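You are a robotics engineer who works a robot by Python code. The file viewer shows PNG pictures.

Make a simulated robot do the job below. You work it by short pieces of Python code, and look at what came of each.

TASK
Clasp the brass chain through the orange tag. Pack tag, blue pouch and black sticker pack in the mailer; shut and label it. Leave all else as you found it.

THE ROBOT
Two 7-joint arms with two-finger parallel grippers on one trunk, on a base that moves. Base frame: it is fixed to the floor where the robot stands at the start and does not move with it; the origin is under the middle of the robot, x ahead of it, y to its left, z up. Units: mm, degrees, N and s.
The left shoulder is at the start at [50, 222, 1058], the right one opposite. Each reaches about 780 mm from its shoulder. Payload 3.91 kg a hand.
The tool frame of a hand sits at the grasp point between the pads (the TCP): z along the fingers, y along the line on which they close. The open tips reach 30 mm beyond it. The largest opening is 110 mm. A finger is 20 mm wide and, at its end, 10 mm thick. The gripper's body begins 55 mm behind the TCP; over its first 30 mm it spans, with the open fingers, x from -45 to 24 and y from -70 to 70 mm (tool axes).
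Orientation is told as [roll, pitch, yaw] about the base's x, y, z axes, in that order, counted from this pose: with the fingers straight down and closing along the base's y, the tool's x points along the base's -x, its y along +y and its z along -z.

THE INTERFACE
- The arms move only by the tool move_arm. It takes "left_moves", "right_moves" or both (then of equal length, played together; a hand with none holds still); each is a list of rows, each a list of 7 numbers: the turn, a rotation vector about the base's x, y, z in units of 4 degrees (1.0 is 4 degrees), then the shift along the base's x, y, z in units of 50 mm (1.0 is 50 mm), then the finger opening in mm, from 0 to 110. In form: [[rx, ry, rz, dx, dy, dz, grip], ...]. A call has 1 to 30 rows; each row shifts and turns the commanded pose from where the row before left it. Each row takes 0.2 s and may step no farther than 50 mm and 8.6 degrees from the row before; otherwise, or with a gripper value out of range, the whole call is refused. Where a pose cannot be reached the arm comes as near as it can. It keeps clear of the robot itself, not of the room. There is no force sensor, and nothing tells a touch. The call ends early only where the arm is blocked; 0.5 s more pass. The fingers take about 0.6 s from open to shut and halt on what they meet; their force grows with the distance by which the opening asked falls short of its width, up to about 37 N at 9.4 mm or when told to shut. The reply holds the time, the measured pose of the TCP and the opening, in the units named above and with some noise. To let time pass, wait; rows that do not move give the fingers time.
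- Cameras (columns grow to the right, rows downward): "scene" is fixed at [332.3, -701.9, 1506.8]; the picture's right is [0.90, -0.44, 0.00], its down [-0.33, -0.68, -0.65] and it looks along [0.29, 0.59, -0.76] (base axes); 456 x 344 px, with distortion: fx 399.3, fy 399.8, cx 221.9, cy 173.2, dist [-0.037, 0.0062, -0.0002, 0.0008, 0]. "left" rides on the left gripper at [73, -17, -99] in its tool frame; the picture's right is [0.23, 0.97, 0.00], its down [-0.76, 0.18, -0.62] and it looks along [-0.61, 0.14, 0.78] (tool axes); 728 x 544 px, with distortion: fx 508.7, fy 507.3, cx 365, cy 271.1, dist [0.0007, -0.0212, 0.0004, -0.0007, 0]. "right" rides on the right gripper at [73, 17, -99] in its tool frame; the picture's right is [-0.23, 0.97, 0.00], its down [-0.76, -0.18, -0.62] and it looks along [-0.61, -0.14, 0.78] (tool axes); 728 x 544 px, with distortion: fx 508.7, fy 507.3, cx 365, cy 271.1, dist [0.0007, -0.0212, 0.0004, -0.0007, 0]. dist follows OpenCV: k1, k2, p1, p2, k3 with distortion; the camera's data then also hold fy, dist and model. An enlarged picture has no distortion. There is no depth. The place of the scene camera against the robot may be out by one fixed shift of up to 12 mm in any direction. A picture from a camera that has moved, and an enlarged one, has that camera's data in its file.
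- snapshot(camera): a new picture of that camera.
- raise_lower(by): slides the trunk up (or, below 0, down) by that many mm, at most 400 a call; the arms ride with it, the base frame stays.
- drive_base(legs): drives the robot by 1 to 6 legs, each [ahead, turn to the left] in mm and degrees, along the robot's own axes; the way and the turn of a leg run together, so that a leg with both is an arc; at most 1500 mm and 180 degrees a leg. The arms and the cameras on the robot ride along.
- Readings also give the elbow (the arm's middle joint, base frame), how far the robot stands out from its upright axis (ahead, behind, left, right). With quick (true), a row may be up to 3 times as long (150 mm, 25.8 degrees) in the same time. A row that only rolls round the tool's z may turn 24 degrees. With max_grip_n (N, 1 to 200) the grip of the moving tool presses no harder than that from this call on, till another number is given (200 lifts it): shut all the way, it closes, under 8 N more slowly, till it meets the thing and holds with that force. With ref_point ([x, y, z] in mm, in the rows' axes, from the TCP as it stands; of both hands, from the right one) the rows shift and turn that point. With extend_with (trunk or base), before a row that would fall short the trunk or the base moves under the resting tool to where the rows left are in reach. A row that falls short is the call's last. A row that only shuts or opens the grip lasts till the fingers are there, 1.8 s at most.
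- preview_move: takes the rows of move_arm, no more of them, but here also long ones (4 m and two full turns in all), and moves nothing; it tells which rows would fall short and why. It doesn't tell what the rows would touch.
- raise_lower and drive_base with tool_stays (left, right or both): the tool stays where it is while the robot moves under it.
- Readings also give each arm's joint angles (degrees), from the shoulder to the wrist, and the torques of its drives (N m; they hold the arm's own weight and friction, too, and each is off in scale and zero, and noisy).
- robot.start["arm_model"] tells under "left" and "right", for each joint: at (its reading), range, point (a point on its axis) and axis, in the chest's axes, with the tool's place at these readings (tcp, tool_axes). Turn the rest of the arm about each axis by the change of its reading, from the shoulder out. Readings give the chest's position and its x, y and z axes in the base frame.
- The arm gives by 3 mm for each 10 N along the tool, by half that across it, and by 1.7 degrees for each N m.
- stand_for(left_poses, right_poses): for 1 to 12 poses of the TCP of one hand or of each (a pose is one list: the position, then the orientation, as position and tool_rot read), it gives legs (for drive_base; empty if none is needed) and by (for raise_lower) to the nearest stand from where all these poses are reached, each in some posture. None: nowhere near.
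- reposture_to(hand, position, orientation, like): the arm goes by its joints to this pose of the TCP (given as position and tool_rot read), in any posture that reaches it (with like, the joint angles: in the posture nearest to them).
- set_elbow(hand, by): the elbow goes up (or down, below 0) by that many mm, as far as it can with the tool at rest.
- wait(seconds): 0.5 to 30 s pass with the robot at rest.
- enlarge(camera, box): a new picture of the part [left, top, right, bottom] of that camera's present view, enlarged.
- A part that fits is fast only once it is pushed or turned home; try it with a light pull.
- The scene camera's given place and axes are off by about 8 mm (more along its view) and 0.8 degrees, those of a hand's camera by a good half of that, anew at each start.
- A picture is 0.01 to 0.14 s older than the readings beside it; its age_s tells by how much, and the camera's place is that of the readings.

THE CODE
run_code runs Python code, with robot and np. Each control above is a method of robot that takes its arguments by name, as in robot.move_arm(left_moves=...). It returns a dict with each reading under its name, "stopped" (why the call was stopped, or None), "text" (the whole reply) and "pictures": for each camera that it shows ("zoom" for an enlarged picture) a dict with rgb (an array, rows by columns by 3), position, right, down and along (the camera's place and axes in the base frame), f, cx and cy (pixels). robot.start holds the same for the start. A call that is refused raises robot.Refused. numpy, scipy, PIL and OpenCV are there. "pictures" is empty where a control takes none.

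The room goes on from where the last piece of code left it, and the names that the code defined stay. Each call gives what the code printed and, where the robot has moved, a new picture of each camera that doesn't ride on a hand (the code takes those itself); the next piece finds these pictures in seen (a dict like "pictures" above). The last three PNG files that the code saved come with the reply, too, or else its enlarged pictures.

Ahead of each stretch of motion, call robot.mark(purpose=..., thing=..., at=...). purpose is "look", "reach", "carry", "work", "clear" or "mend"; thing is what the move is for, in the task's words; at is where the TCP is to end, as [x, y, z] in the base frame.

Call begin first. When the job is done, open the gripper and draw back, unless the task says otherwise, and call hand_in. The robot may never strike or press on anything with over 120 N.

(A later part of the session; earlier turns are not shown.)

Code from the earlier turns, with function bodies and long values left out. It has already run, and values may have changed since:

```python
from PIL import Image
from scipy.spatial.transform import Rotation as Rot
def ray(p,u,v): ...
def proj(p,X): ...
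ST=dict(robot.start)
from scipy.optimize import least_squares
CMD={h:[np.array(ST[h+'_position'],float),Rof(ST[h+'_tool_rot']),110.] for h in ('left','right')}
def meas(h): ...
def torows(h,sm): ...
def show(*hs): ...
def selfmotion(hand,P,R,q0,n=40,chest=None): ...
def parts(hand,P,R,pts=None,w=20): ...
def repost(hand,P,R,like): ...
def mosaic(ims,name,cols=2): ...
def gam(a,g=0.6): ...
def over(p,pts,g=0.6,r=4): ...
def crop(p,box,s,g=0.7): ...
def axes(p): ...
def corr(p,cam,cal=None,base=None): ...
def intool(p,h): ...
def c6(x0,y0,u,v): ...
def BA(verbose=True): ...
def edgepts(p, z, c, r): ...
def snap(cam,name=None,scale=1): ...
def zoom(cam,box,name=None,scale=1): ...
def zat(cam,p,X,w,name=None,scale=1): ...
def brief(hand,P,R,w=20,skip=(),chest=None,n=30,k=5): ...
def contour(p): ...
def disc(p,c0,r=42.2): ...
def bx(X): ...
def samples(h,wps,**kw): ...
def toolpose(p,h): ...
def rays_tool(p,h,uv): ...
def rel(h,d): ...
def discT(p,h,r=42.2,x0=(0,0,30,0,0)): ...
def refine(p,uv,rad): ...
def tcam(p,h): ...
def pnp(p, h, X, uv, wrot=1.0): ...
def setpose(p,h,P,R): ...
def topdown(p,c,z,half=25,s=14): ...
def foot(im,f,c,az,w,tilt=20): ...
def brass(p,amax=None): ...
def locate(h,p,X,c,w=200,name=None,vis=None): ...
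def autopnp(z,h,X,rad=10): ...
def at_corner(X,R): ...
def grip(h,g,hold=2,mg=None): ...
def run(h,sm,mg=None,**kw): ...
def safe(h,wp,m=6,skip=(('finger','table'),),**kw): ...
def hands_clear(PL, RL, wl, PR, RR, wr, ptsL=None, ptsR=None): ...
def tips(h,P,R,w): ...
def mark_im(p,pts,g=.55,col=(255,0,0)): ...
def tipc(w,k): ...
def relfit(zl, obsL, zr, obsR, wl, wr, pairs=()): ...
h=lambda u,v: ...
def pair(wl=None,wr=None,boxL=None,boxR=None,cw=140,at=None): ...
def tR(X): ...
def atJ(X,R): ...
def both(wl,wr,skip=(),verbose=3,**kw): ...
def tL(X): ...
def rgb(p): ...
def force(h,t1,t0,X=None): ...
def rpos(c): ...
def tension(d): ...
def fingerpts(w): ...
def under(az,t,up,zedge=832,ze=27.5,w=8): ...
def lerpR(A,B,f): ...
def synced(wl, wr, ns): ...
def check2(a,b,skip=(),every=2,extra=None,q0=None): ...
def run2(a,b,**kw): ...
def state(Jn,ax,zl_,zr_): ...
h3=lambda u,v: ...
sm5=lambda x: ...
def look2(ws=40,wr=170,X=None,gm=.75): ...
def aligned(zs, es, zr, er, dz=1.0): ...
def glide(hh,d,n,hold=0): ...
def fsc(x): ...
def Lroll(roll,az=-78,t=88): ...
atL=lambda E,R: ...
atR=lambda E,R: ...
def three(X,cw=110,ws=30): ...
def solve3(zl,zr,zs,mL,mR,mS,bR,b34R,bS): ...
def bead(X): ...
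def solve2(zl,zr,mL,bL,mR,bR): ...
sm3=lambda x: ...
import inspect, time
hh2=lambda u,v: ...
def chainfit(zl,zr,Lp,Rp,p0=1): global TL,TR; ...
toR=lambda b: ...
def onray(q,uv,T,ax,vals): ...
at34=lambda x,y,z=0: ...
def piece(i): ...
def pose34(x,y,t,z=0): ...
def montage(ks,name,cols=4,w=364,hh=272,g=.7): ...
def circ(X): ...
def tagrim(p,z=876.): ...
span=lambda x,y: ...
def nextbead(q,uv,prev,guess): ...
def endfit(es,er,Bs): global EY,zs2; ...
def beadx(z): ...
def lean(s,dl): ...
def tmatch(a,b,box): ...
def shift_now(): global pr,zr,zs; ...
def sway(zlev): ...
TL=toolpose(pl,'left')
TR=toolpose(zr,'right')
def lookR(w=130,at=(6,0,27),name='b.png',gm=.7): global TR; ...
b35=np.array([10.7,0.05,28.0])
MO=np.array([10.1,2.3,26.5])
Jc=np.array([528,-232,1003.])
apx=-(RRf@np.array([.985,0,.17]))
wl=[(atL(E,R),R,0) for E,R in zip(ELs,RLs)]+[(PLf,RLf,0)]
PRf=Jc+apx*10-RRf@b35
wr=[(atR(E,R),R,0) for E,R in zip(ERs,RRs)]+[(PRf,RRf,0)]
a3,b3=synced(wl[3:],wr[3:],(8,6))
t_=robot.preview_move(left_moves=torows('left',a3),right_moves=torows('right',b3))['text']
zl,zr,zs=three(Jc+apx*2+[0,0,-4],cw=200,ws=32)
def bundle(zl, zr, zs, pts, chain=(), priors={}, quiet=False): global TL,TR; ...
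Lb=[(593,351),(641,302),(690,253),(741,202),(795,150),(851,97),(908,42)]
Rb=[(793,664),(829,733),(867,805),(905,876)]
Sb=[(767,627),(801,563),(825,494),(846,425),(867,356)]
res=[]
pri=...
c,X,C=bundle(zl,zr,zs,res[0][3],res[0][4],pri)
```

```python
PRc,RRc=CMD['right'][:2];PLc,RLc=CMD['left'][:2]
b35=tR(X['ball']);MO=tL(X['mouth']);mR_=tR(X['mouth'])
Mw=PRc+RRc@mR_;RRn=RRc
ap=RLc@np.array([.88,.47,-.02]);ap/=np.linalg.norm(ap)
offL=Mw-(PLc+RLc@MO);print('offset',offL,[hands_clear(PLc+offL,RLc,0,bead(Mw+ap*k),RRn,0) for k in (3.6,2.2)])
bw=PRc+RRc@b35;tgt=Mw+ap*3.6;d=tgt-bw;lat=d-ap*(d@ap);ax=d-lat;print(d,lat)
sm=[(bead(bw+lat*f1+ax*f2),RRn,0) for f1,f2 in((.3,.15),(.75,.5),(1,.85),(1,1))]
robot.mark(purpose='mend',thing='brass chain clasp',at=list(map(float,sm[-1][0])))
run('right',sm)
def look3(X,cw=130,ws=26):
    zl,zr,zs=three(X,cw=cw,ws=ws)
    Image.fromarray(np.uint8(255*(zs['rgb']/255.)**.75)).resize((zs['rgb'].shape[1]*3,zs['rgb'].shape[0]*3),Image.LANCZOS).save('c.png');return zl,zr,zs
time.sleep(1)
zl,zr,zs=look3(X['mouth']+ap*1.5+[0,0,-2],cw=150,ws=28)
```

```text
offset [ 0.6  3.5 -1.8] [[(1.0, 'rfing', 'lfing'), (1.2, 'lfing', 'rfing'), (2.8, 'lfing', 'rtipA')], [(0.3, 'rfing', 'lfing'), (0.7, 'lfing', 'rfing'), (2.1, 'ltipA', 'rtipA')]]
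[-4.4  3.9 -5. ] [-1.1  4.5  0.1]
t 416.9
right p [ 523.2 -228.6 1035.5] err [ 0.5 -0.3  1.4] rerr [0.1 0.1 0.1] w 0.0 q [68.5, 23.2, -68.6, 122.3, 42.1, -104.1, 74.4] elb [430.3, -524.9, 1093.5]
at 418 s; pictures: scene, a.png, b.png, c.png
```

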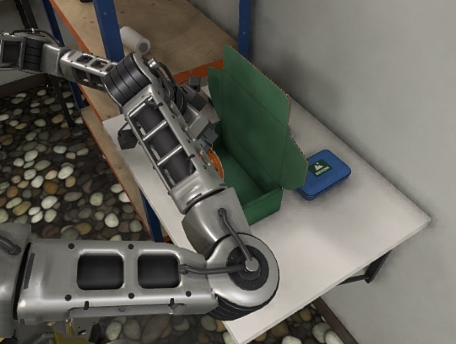

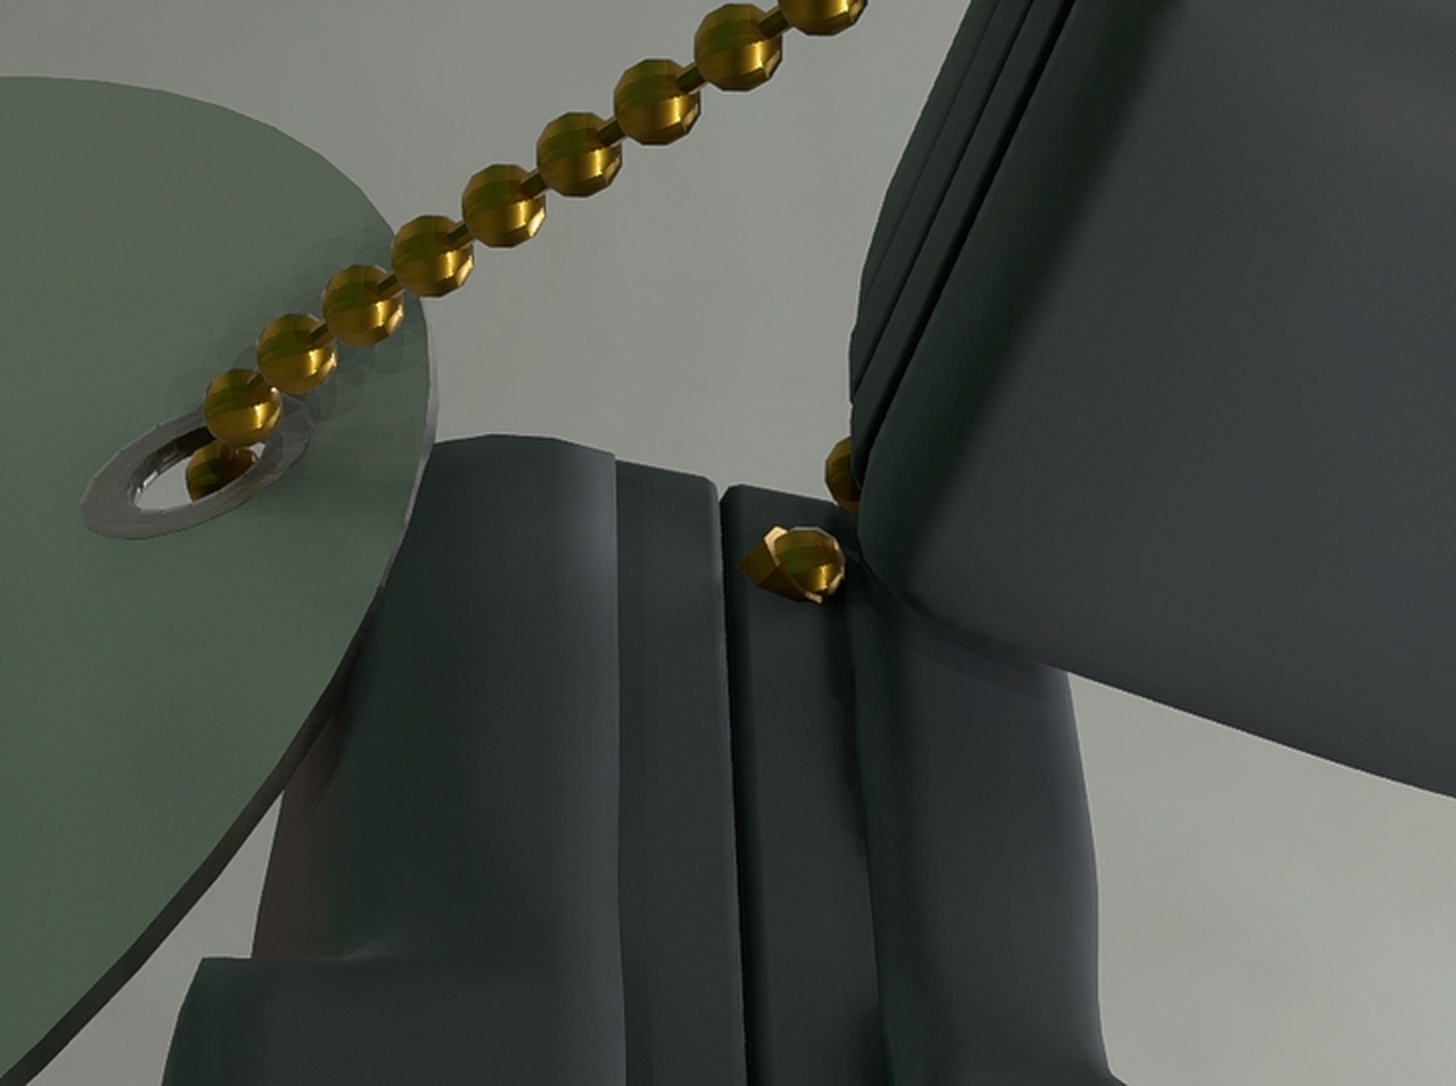

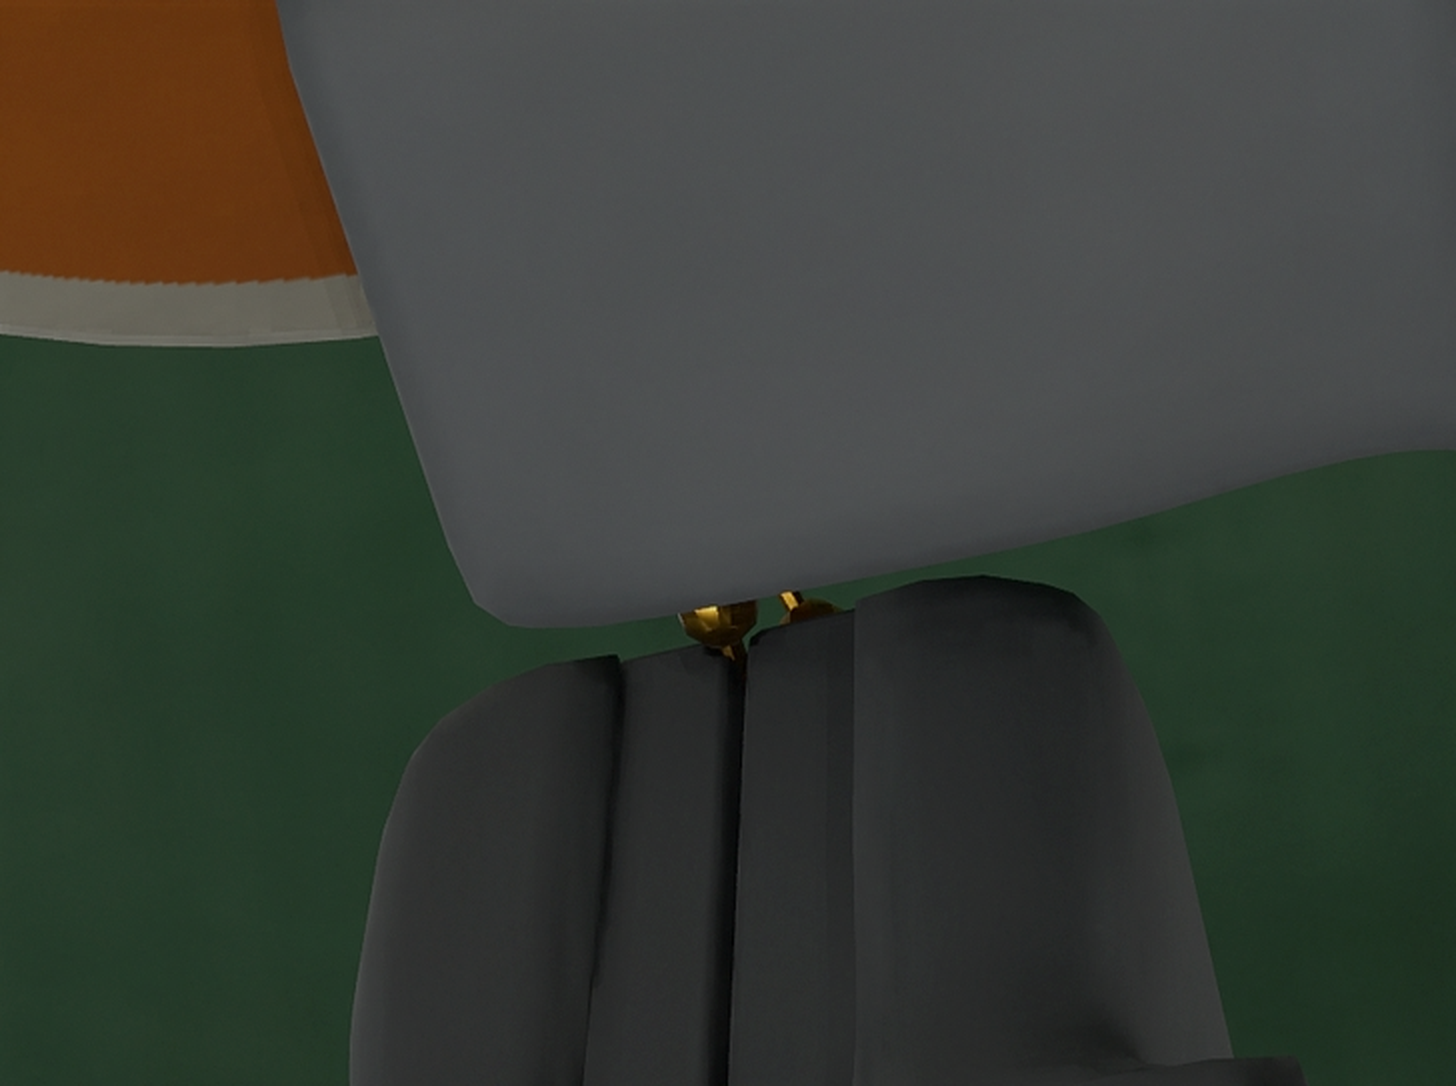

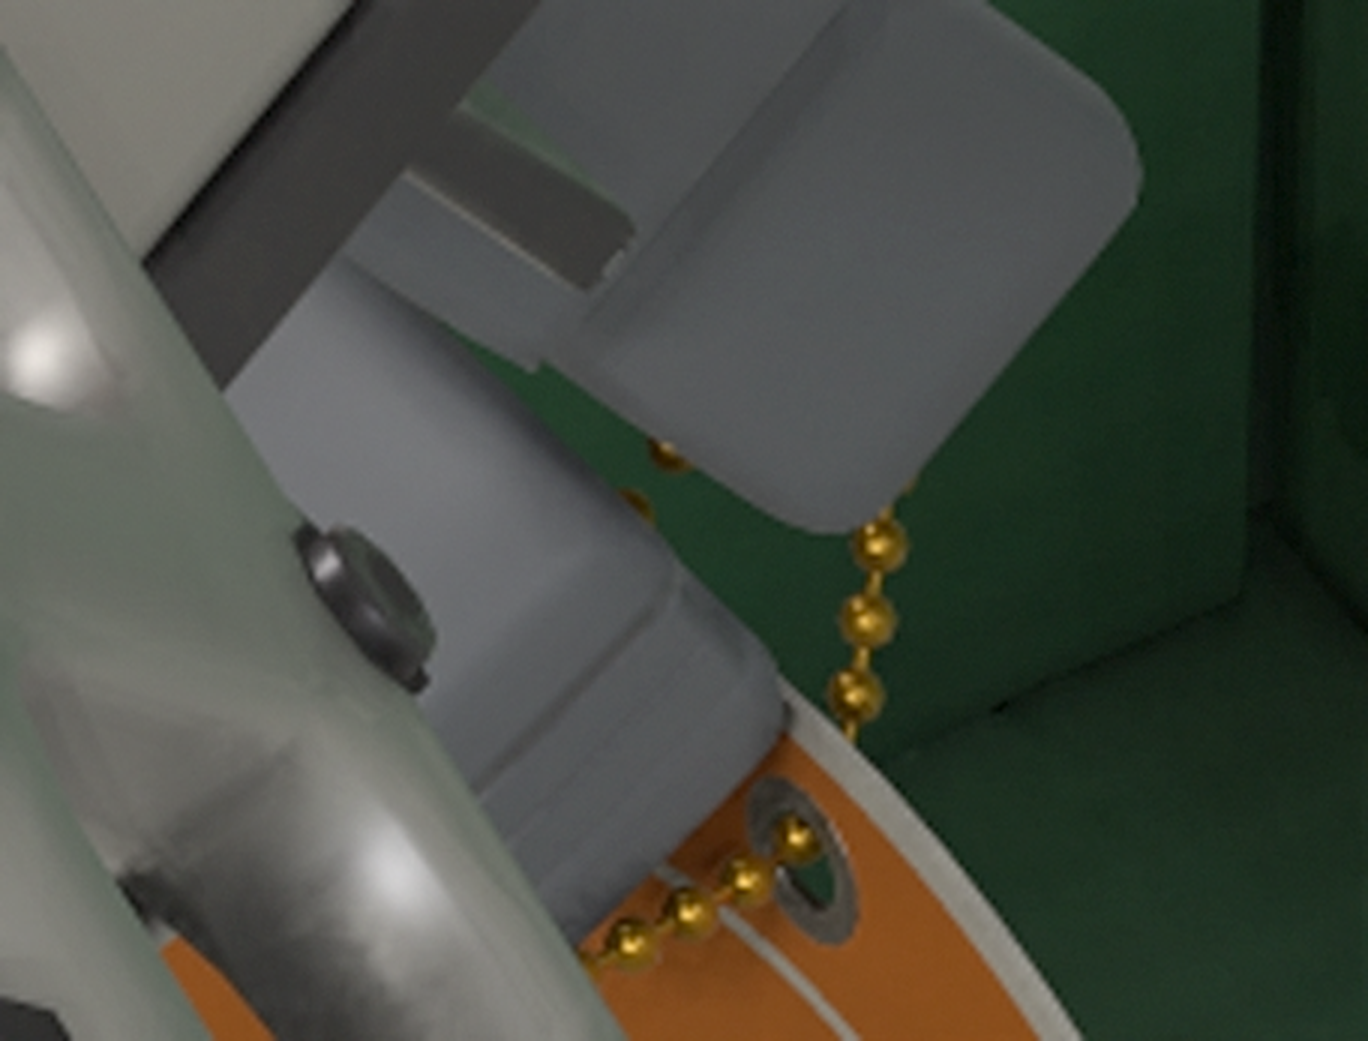

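```python
pts={'ball':dict(l=(865,475),r=(718,607),s=(674,447)),'mouth':dict(l=(808,564),s=(629,514))}
pri={'ball':('right',b35,[.3,.3,.3]),'mouth':('left',MO,[.3,.3,.3])}
c,X,C=bundle(zl,zr,zs,pts,(),pri)
g=RRn@(tR(X['mouth'])-tR(X['ball']));print('gap',g,np.linalg.norm(g),'along',g@ap,'lat',g-ap*(g@ap),'in L',g@RLc)
# check with the left finger's tip edge in the right camera
for yy in (2,4,6,8):
    print(yy,[np.round(proj(C['r'],TL[0]+TL[1]@np.array([xx,yy,30.]))*2) for xx in (-5,0,5,9.7)])
```

```text
cost 0.92 left [-0.26  1.65 -2.26  0.01  0.01  0.01] scene [-0.12 -1.33 -1.23]
ball [ 530.4  -227.5  1003.22] L [13.31  3.16 25.22] R [11.21 -0.27 28.69]
mouth [ 528.04 -228.05 1000.94] L [10.1   2.31 25.33] R [14.51 -0.32 29.12]
gap [-2.4 -0.6 -2.3] 3.322736000439074 along -3.23986341894368 lat [-0.6 -0.2  0.4] in L [-3.2 -0.9  0.1]
2 [array([362.,  14.]), array([418., 190.]), array([471., 357.]), array([519., 506.])]
4 [array([356.,  52.]), array([413., 229.]), array([467., 396.]), array([515., 546.])]
6 [array([351.,  91.]), array([408., 269.]), array([463., 437.]), array([511., 587.])]
8 [array([345., 130.]), array([403., 309.]), array([458., 478.]), array([507., 628.])]
at 418 s; pictures: none, as the robot has not moved
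```

```python
g2=g+RLc@np.array([-.2,0.05,.4])
Mw=CMD['right'][0]+RRn@b35+g2
TQ7=(ST['left_joint torques'],ST['right_joint torques'])
robot.mark(purpose='mend',thing='brass chain clasp, press home',at=list(map(float,bead(Mw+ap*1.2))))
run('right',[(bead(Mw+ap*k),RRn,0) for k in(3.1,2.3,1.2,1.2)])
print(force('left',ST['left_joint torques'],TQ7[0],Mw),force('right',ST['right_joint torques'],TQ7[1],Mw))
Mt=X['mouth'].copy()
zl,zr,zs=look3(Mt+ap*1.2+[0,0,-1],cw=130,ws=26)
```

```text
t 419.1
right p [ 521.3 -230.1 1033.1] err [ 0.4 -0.9  0.3] rerr [0.1 0.1 0.2] w 0.0 q [68.1, 23.5, -68.7, 122.9, 41.8, -104.2, 74.5] elb [428.8, -525.2, 1087.6]
[0.5 0.5 0.5] [ 0.8 -1.  -0.8]
at 420 s; pictures: scene, a.png, b.png, c.png
```

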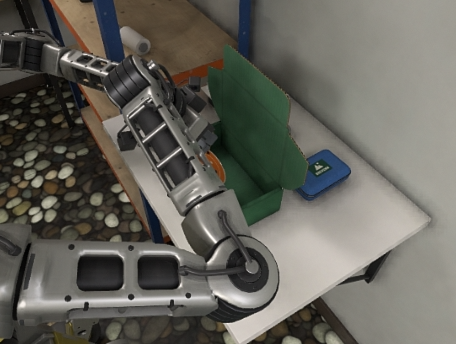

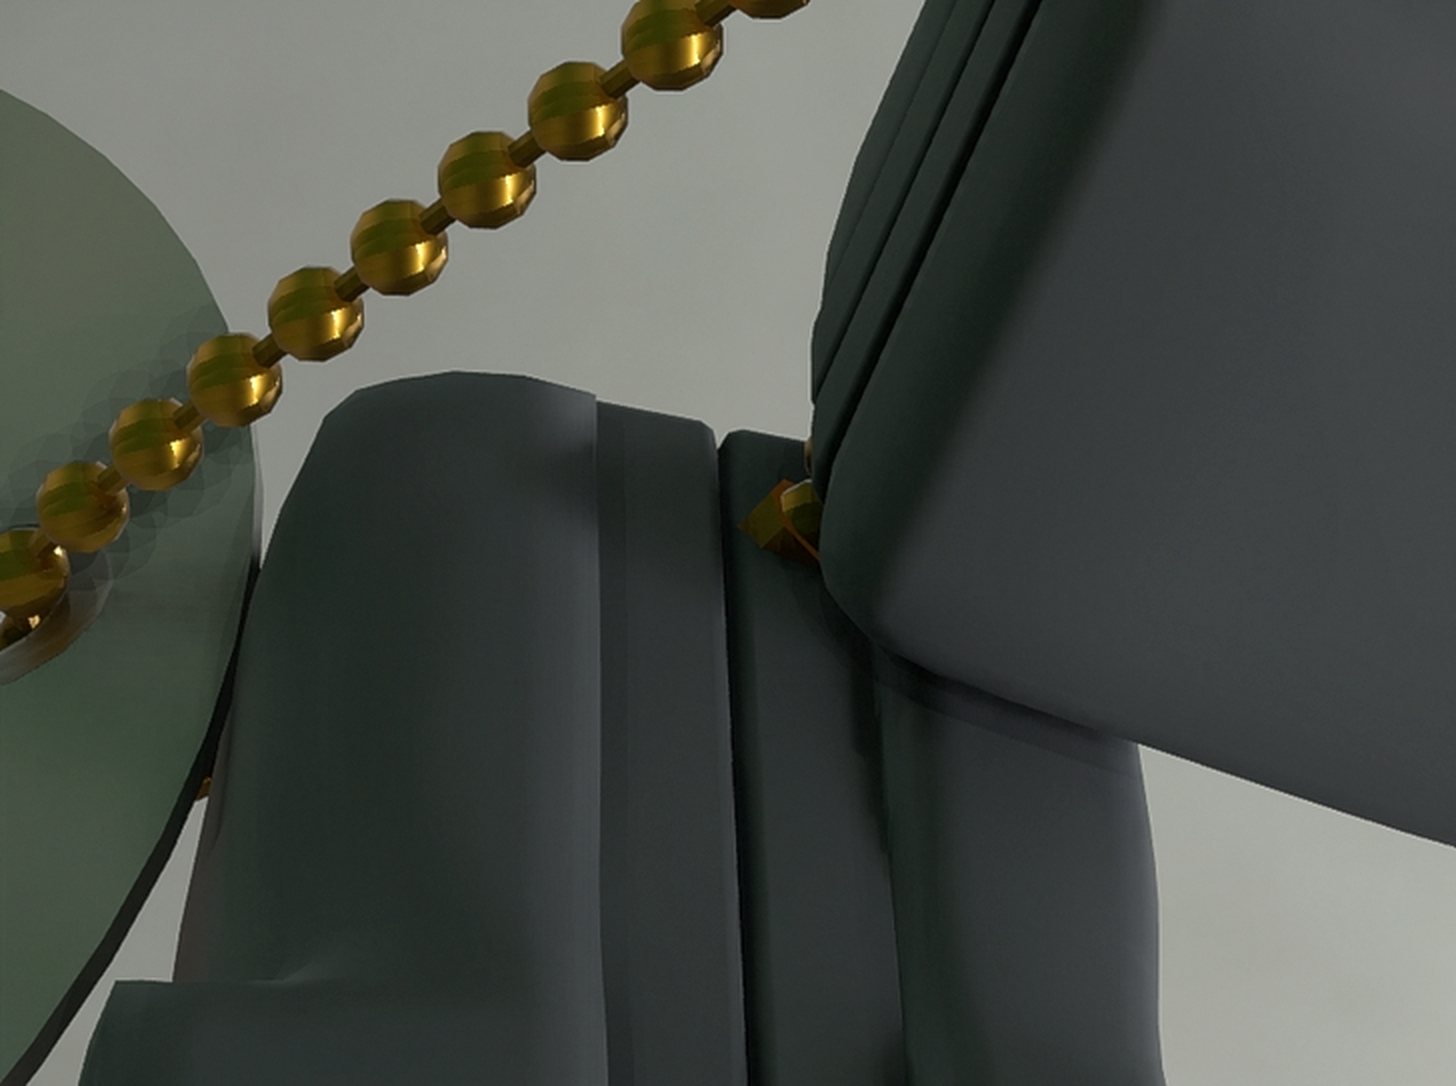

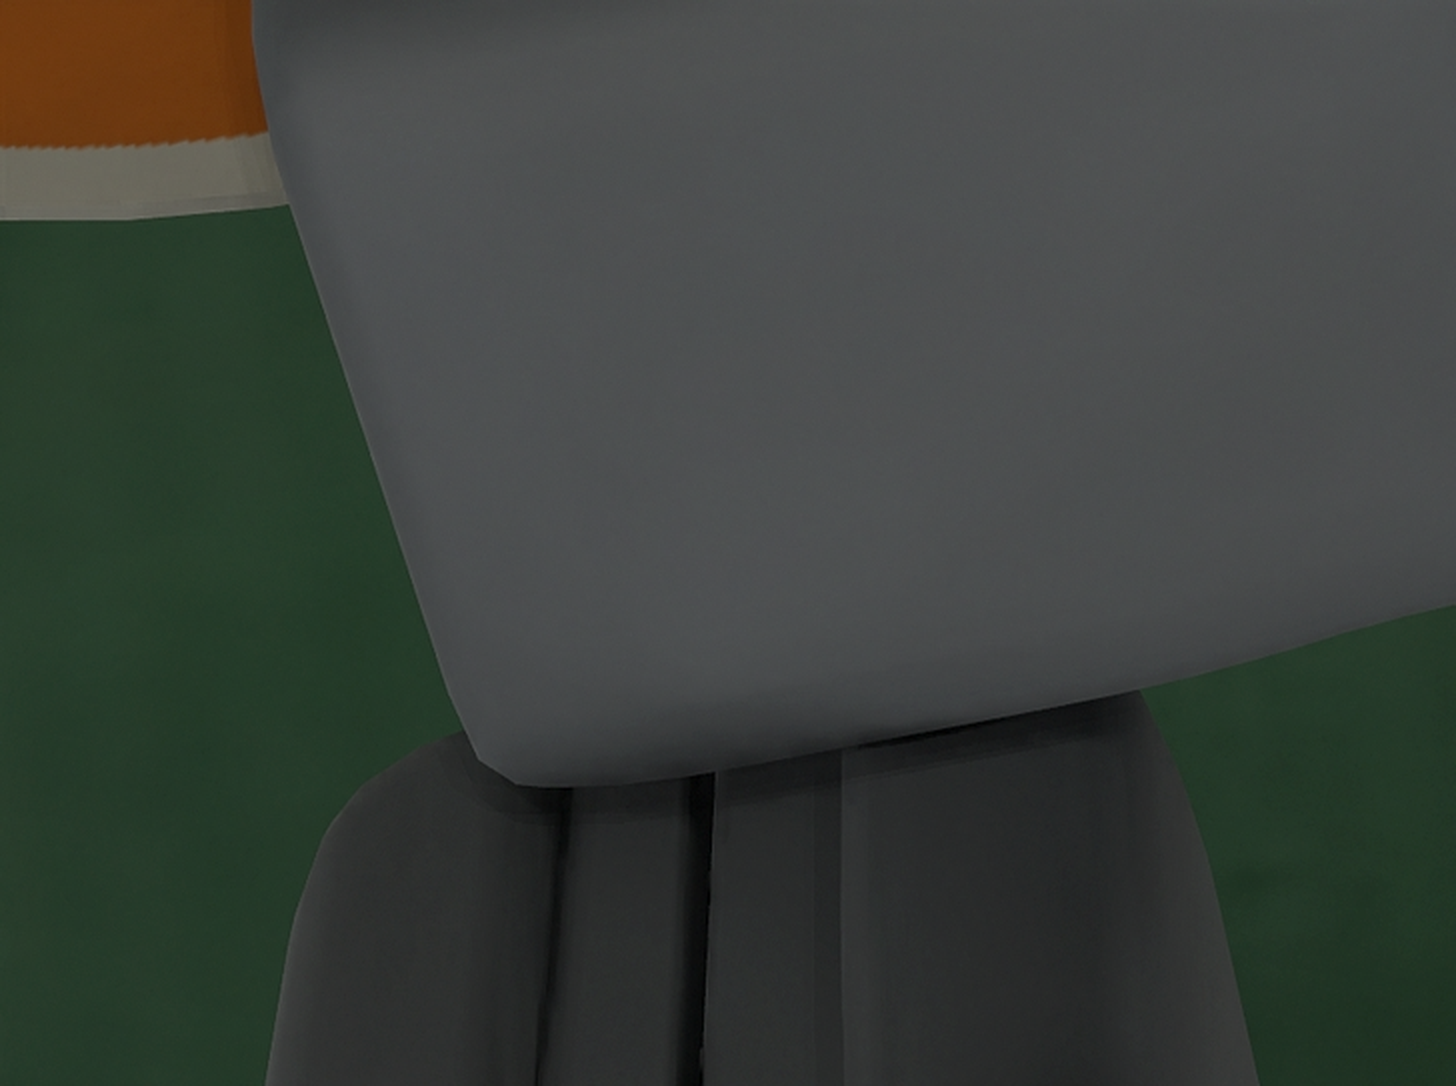

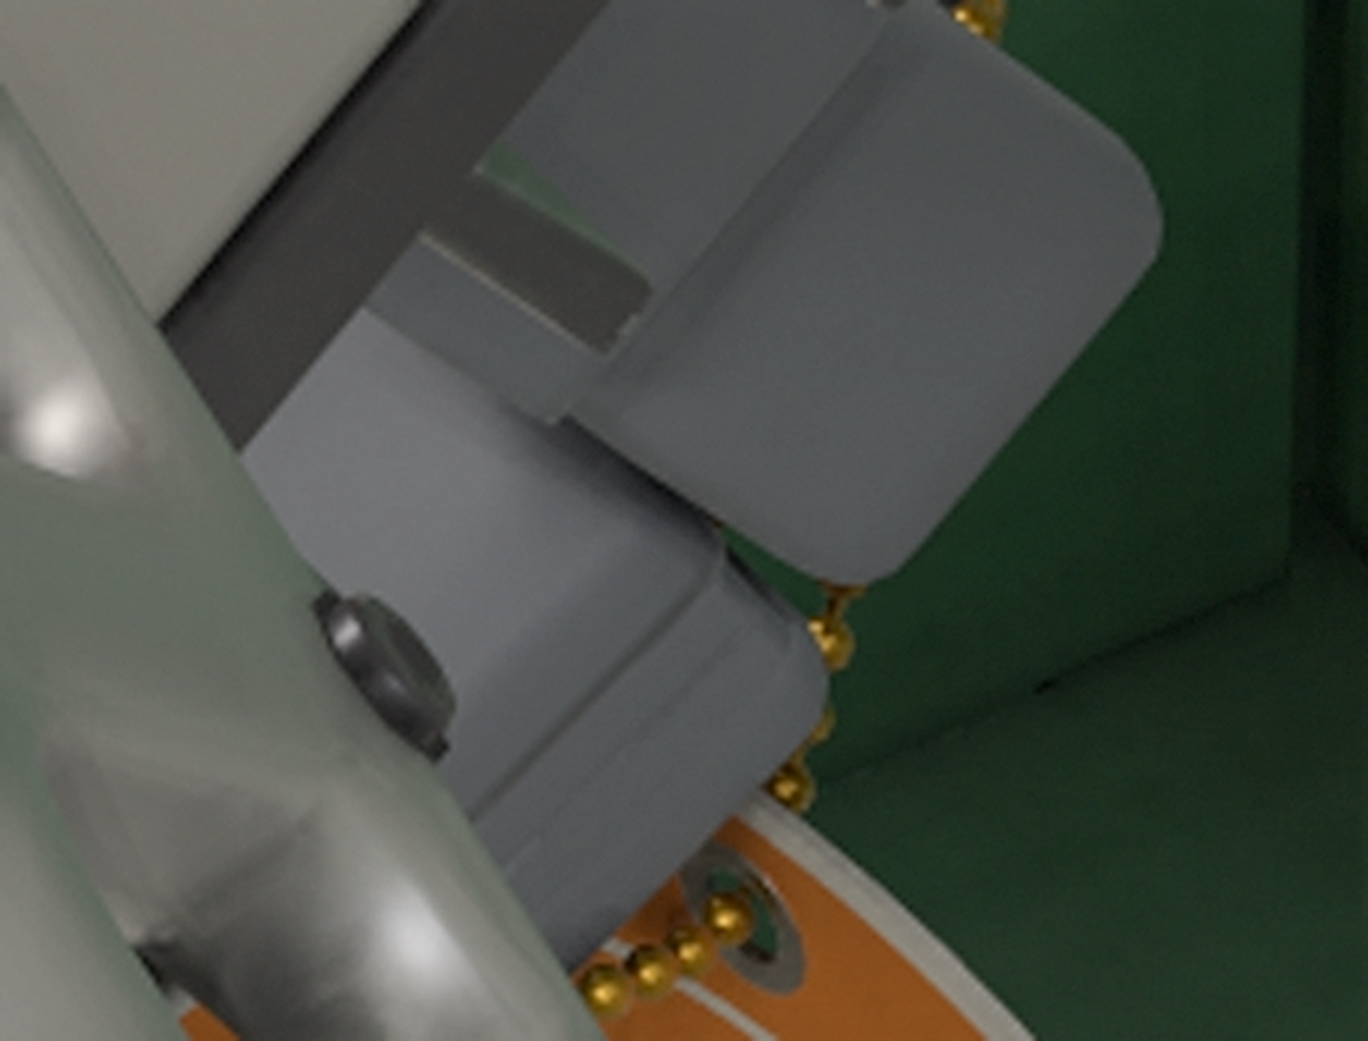

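```python
Phome=CMD['right'][0].copy()
robot.mark(purpose='mend',thing='brass chain clasp, light pull',at=list(map(float,Phome+ap*5.5)))
r=run('right',[(Phome+ap*k,RRn,0) for k in(1.5,3.5,5.5)]);show('left')
print(force('left',ST['left_joint torques'],TQ7[0],Mw),force('right',ST['right_joint torques'],TQ7[1],Mw))
zl,zr,zs=look3(Mt+ap*2.5+[0,0,-1],cw=130,ws=26)
```

```text
t 421.0
right p [ 524.3 -229.4 1039.1] err [ 0.4 -0.8  1.8] rerr [0.1 0.1 0.2] w 0.0 q [68.8, 23.0, -68.1, 122.2, 42.5, -104.5, 74.0] elb [431.6, -522.2, 1091.0]
left p [ 514.2 -205.5  997.1] err [-0.6  2.  -0.1] rerr [ 0.1 -0.1  0.3] w 0.0 q [44.3, 41.3, -67.0, 103.6, 144.8, -26.2, 152.0] elb [282.4, 195.5, 1025.6]
[-0.2  1.   0.9] [1.3 0.5 0.6]
at 421 s; pictures: scene, a.png, b.png, c.png
```

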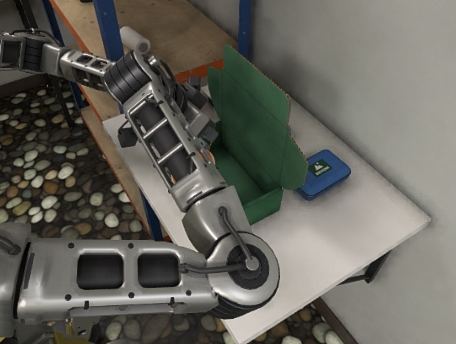

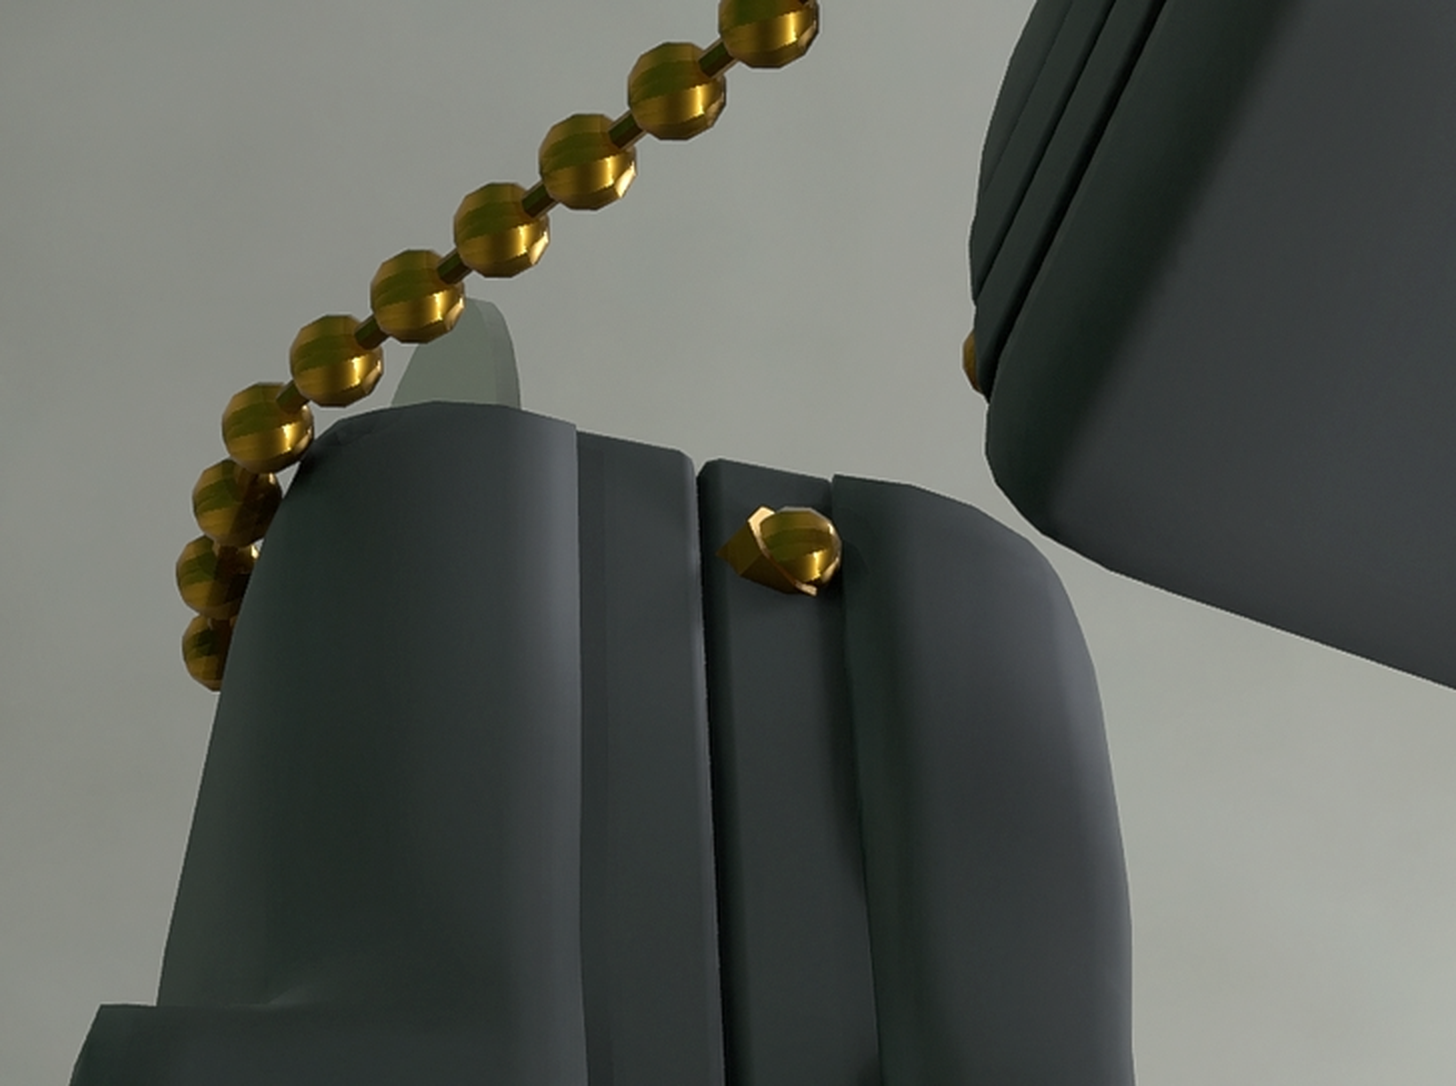

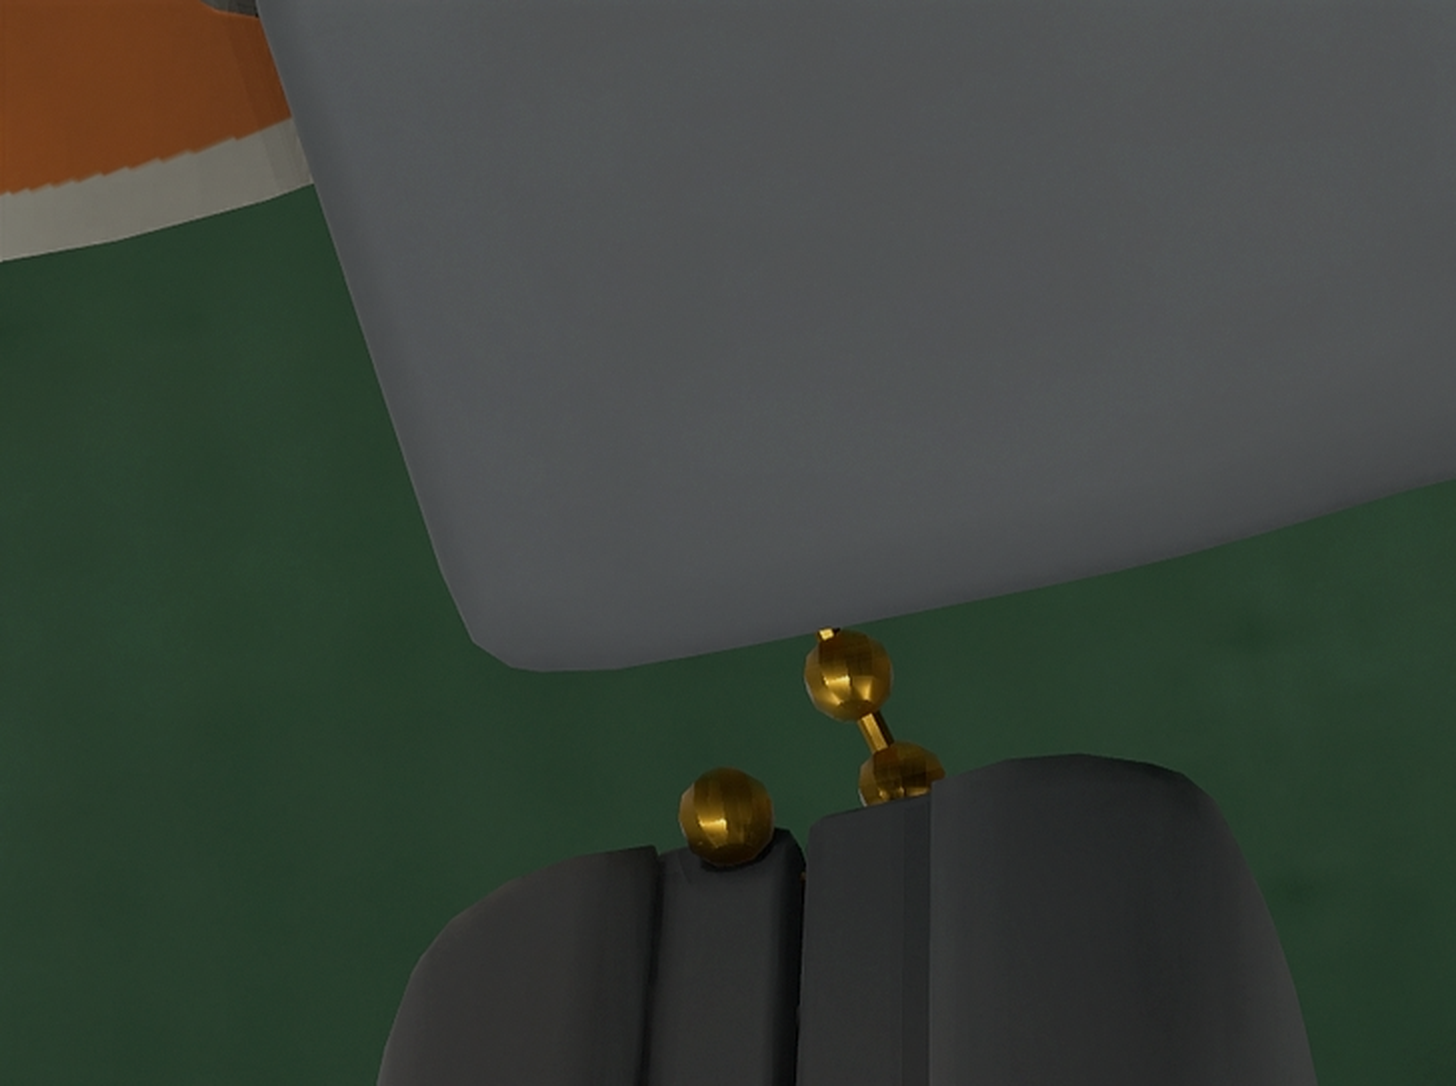

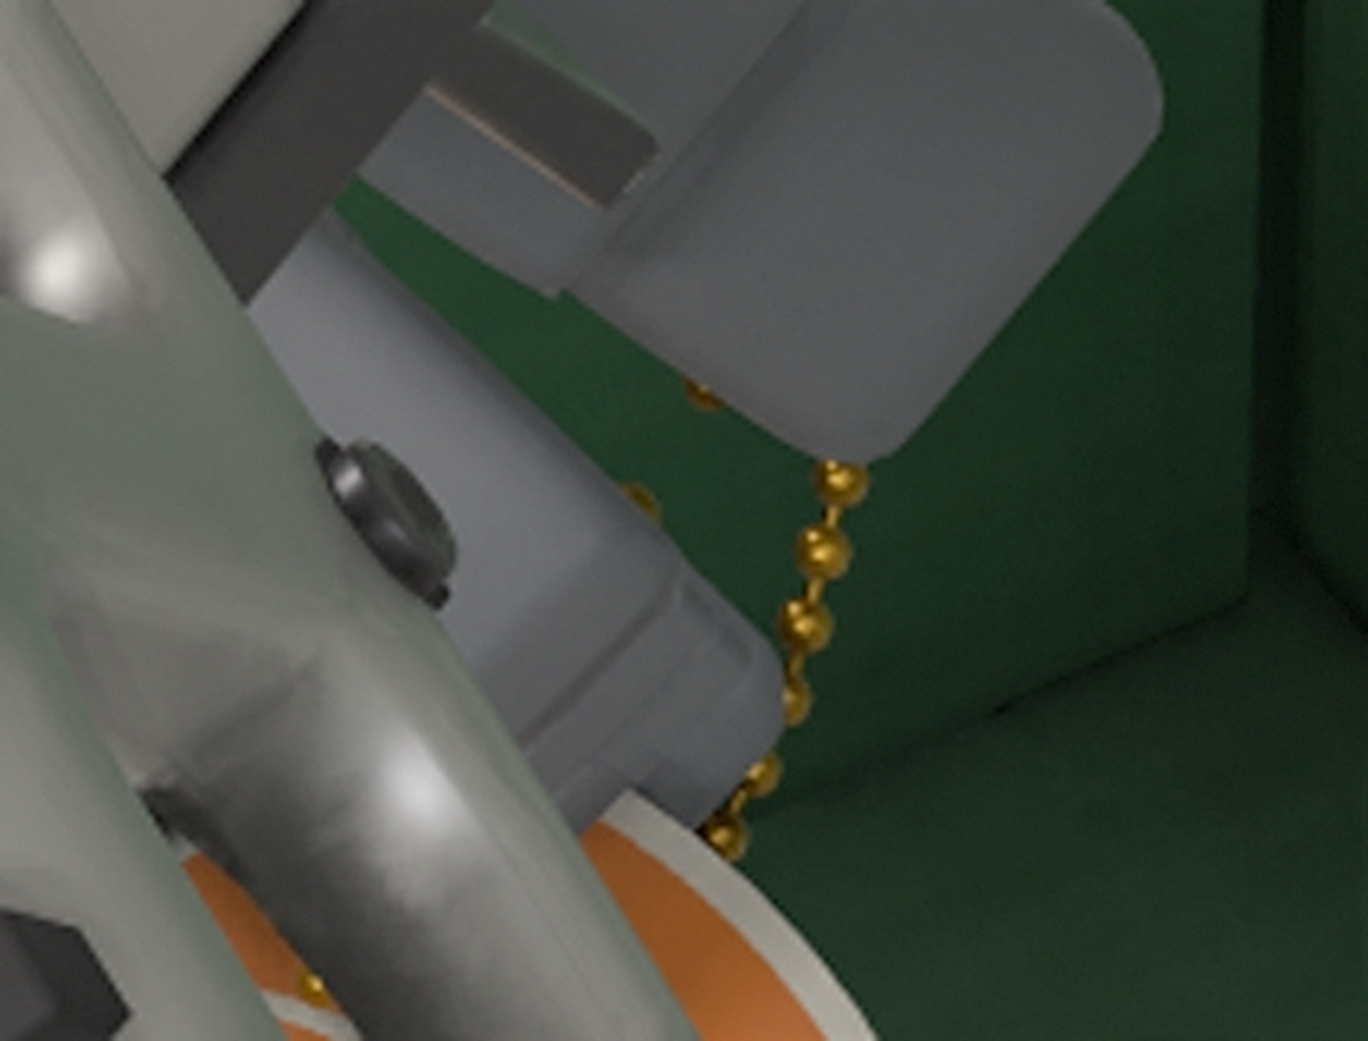

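```python
zl,zr,zs=three(Mt+[-8,0,-22],cw=330,ws=70)
Image.fromarray(np.uint8(255*(zs['rgb']/255.)**.75)).resize((zs['rgb'].shape[1]*3,zs['rgb'].shape[0]*3),Image.LANCZOS).save('c.png')
```

```text
at 421 s; pictures: a.png, b.png, c.png
```

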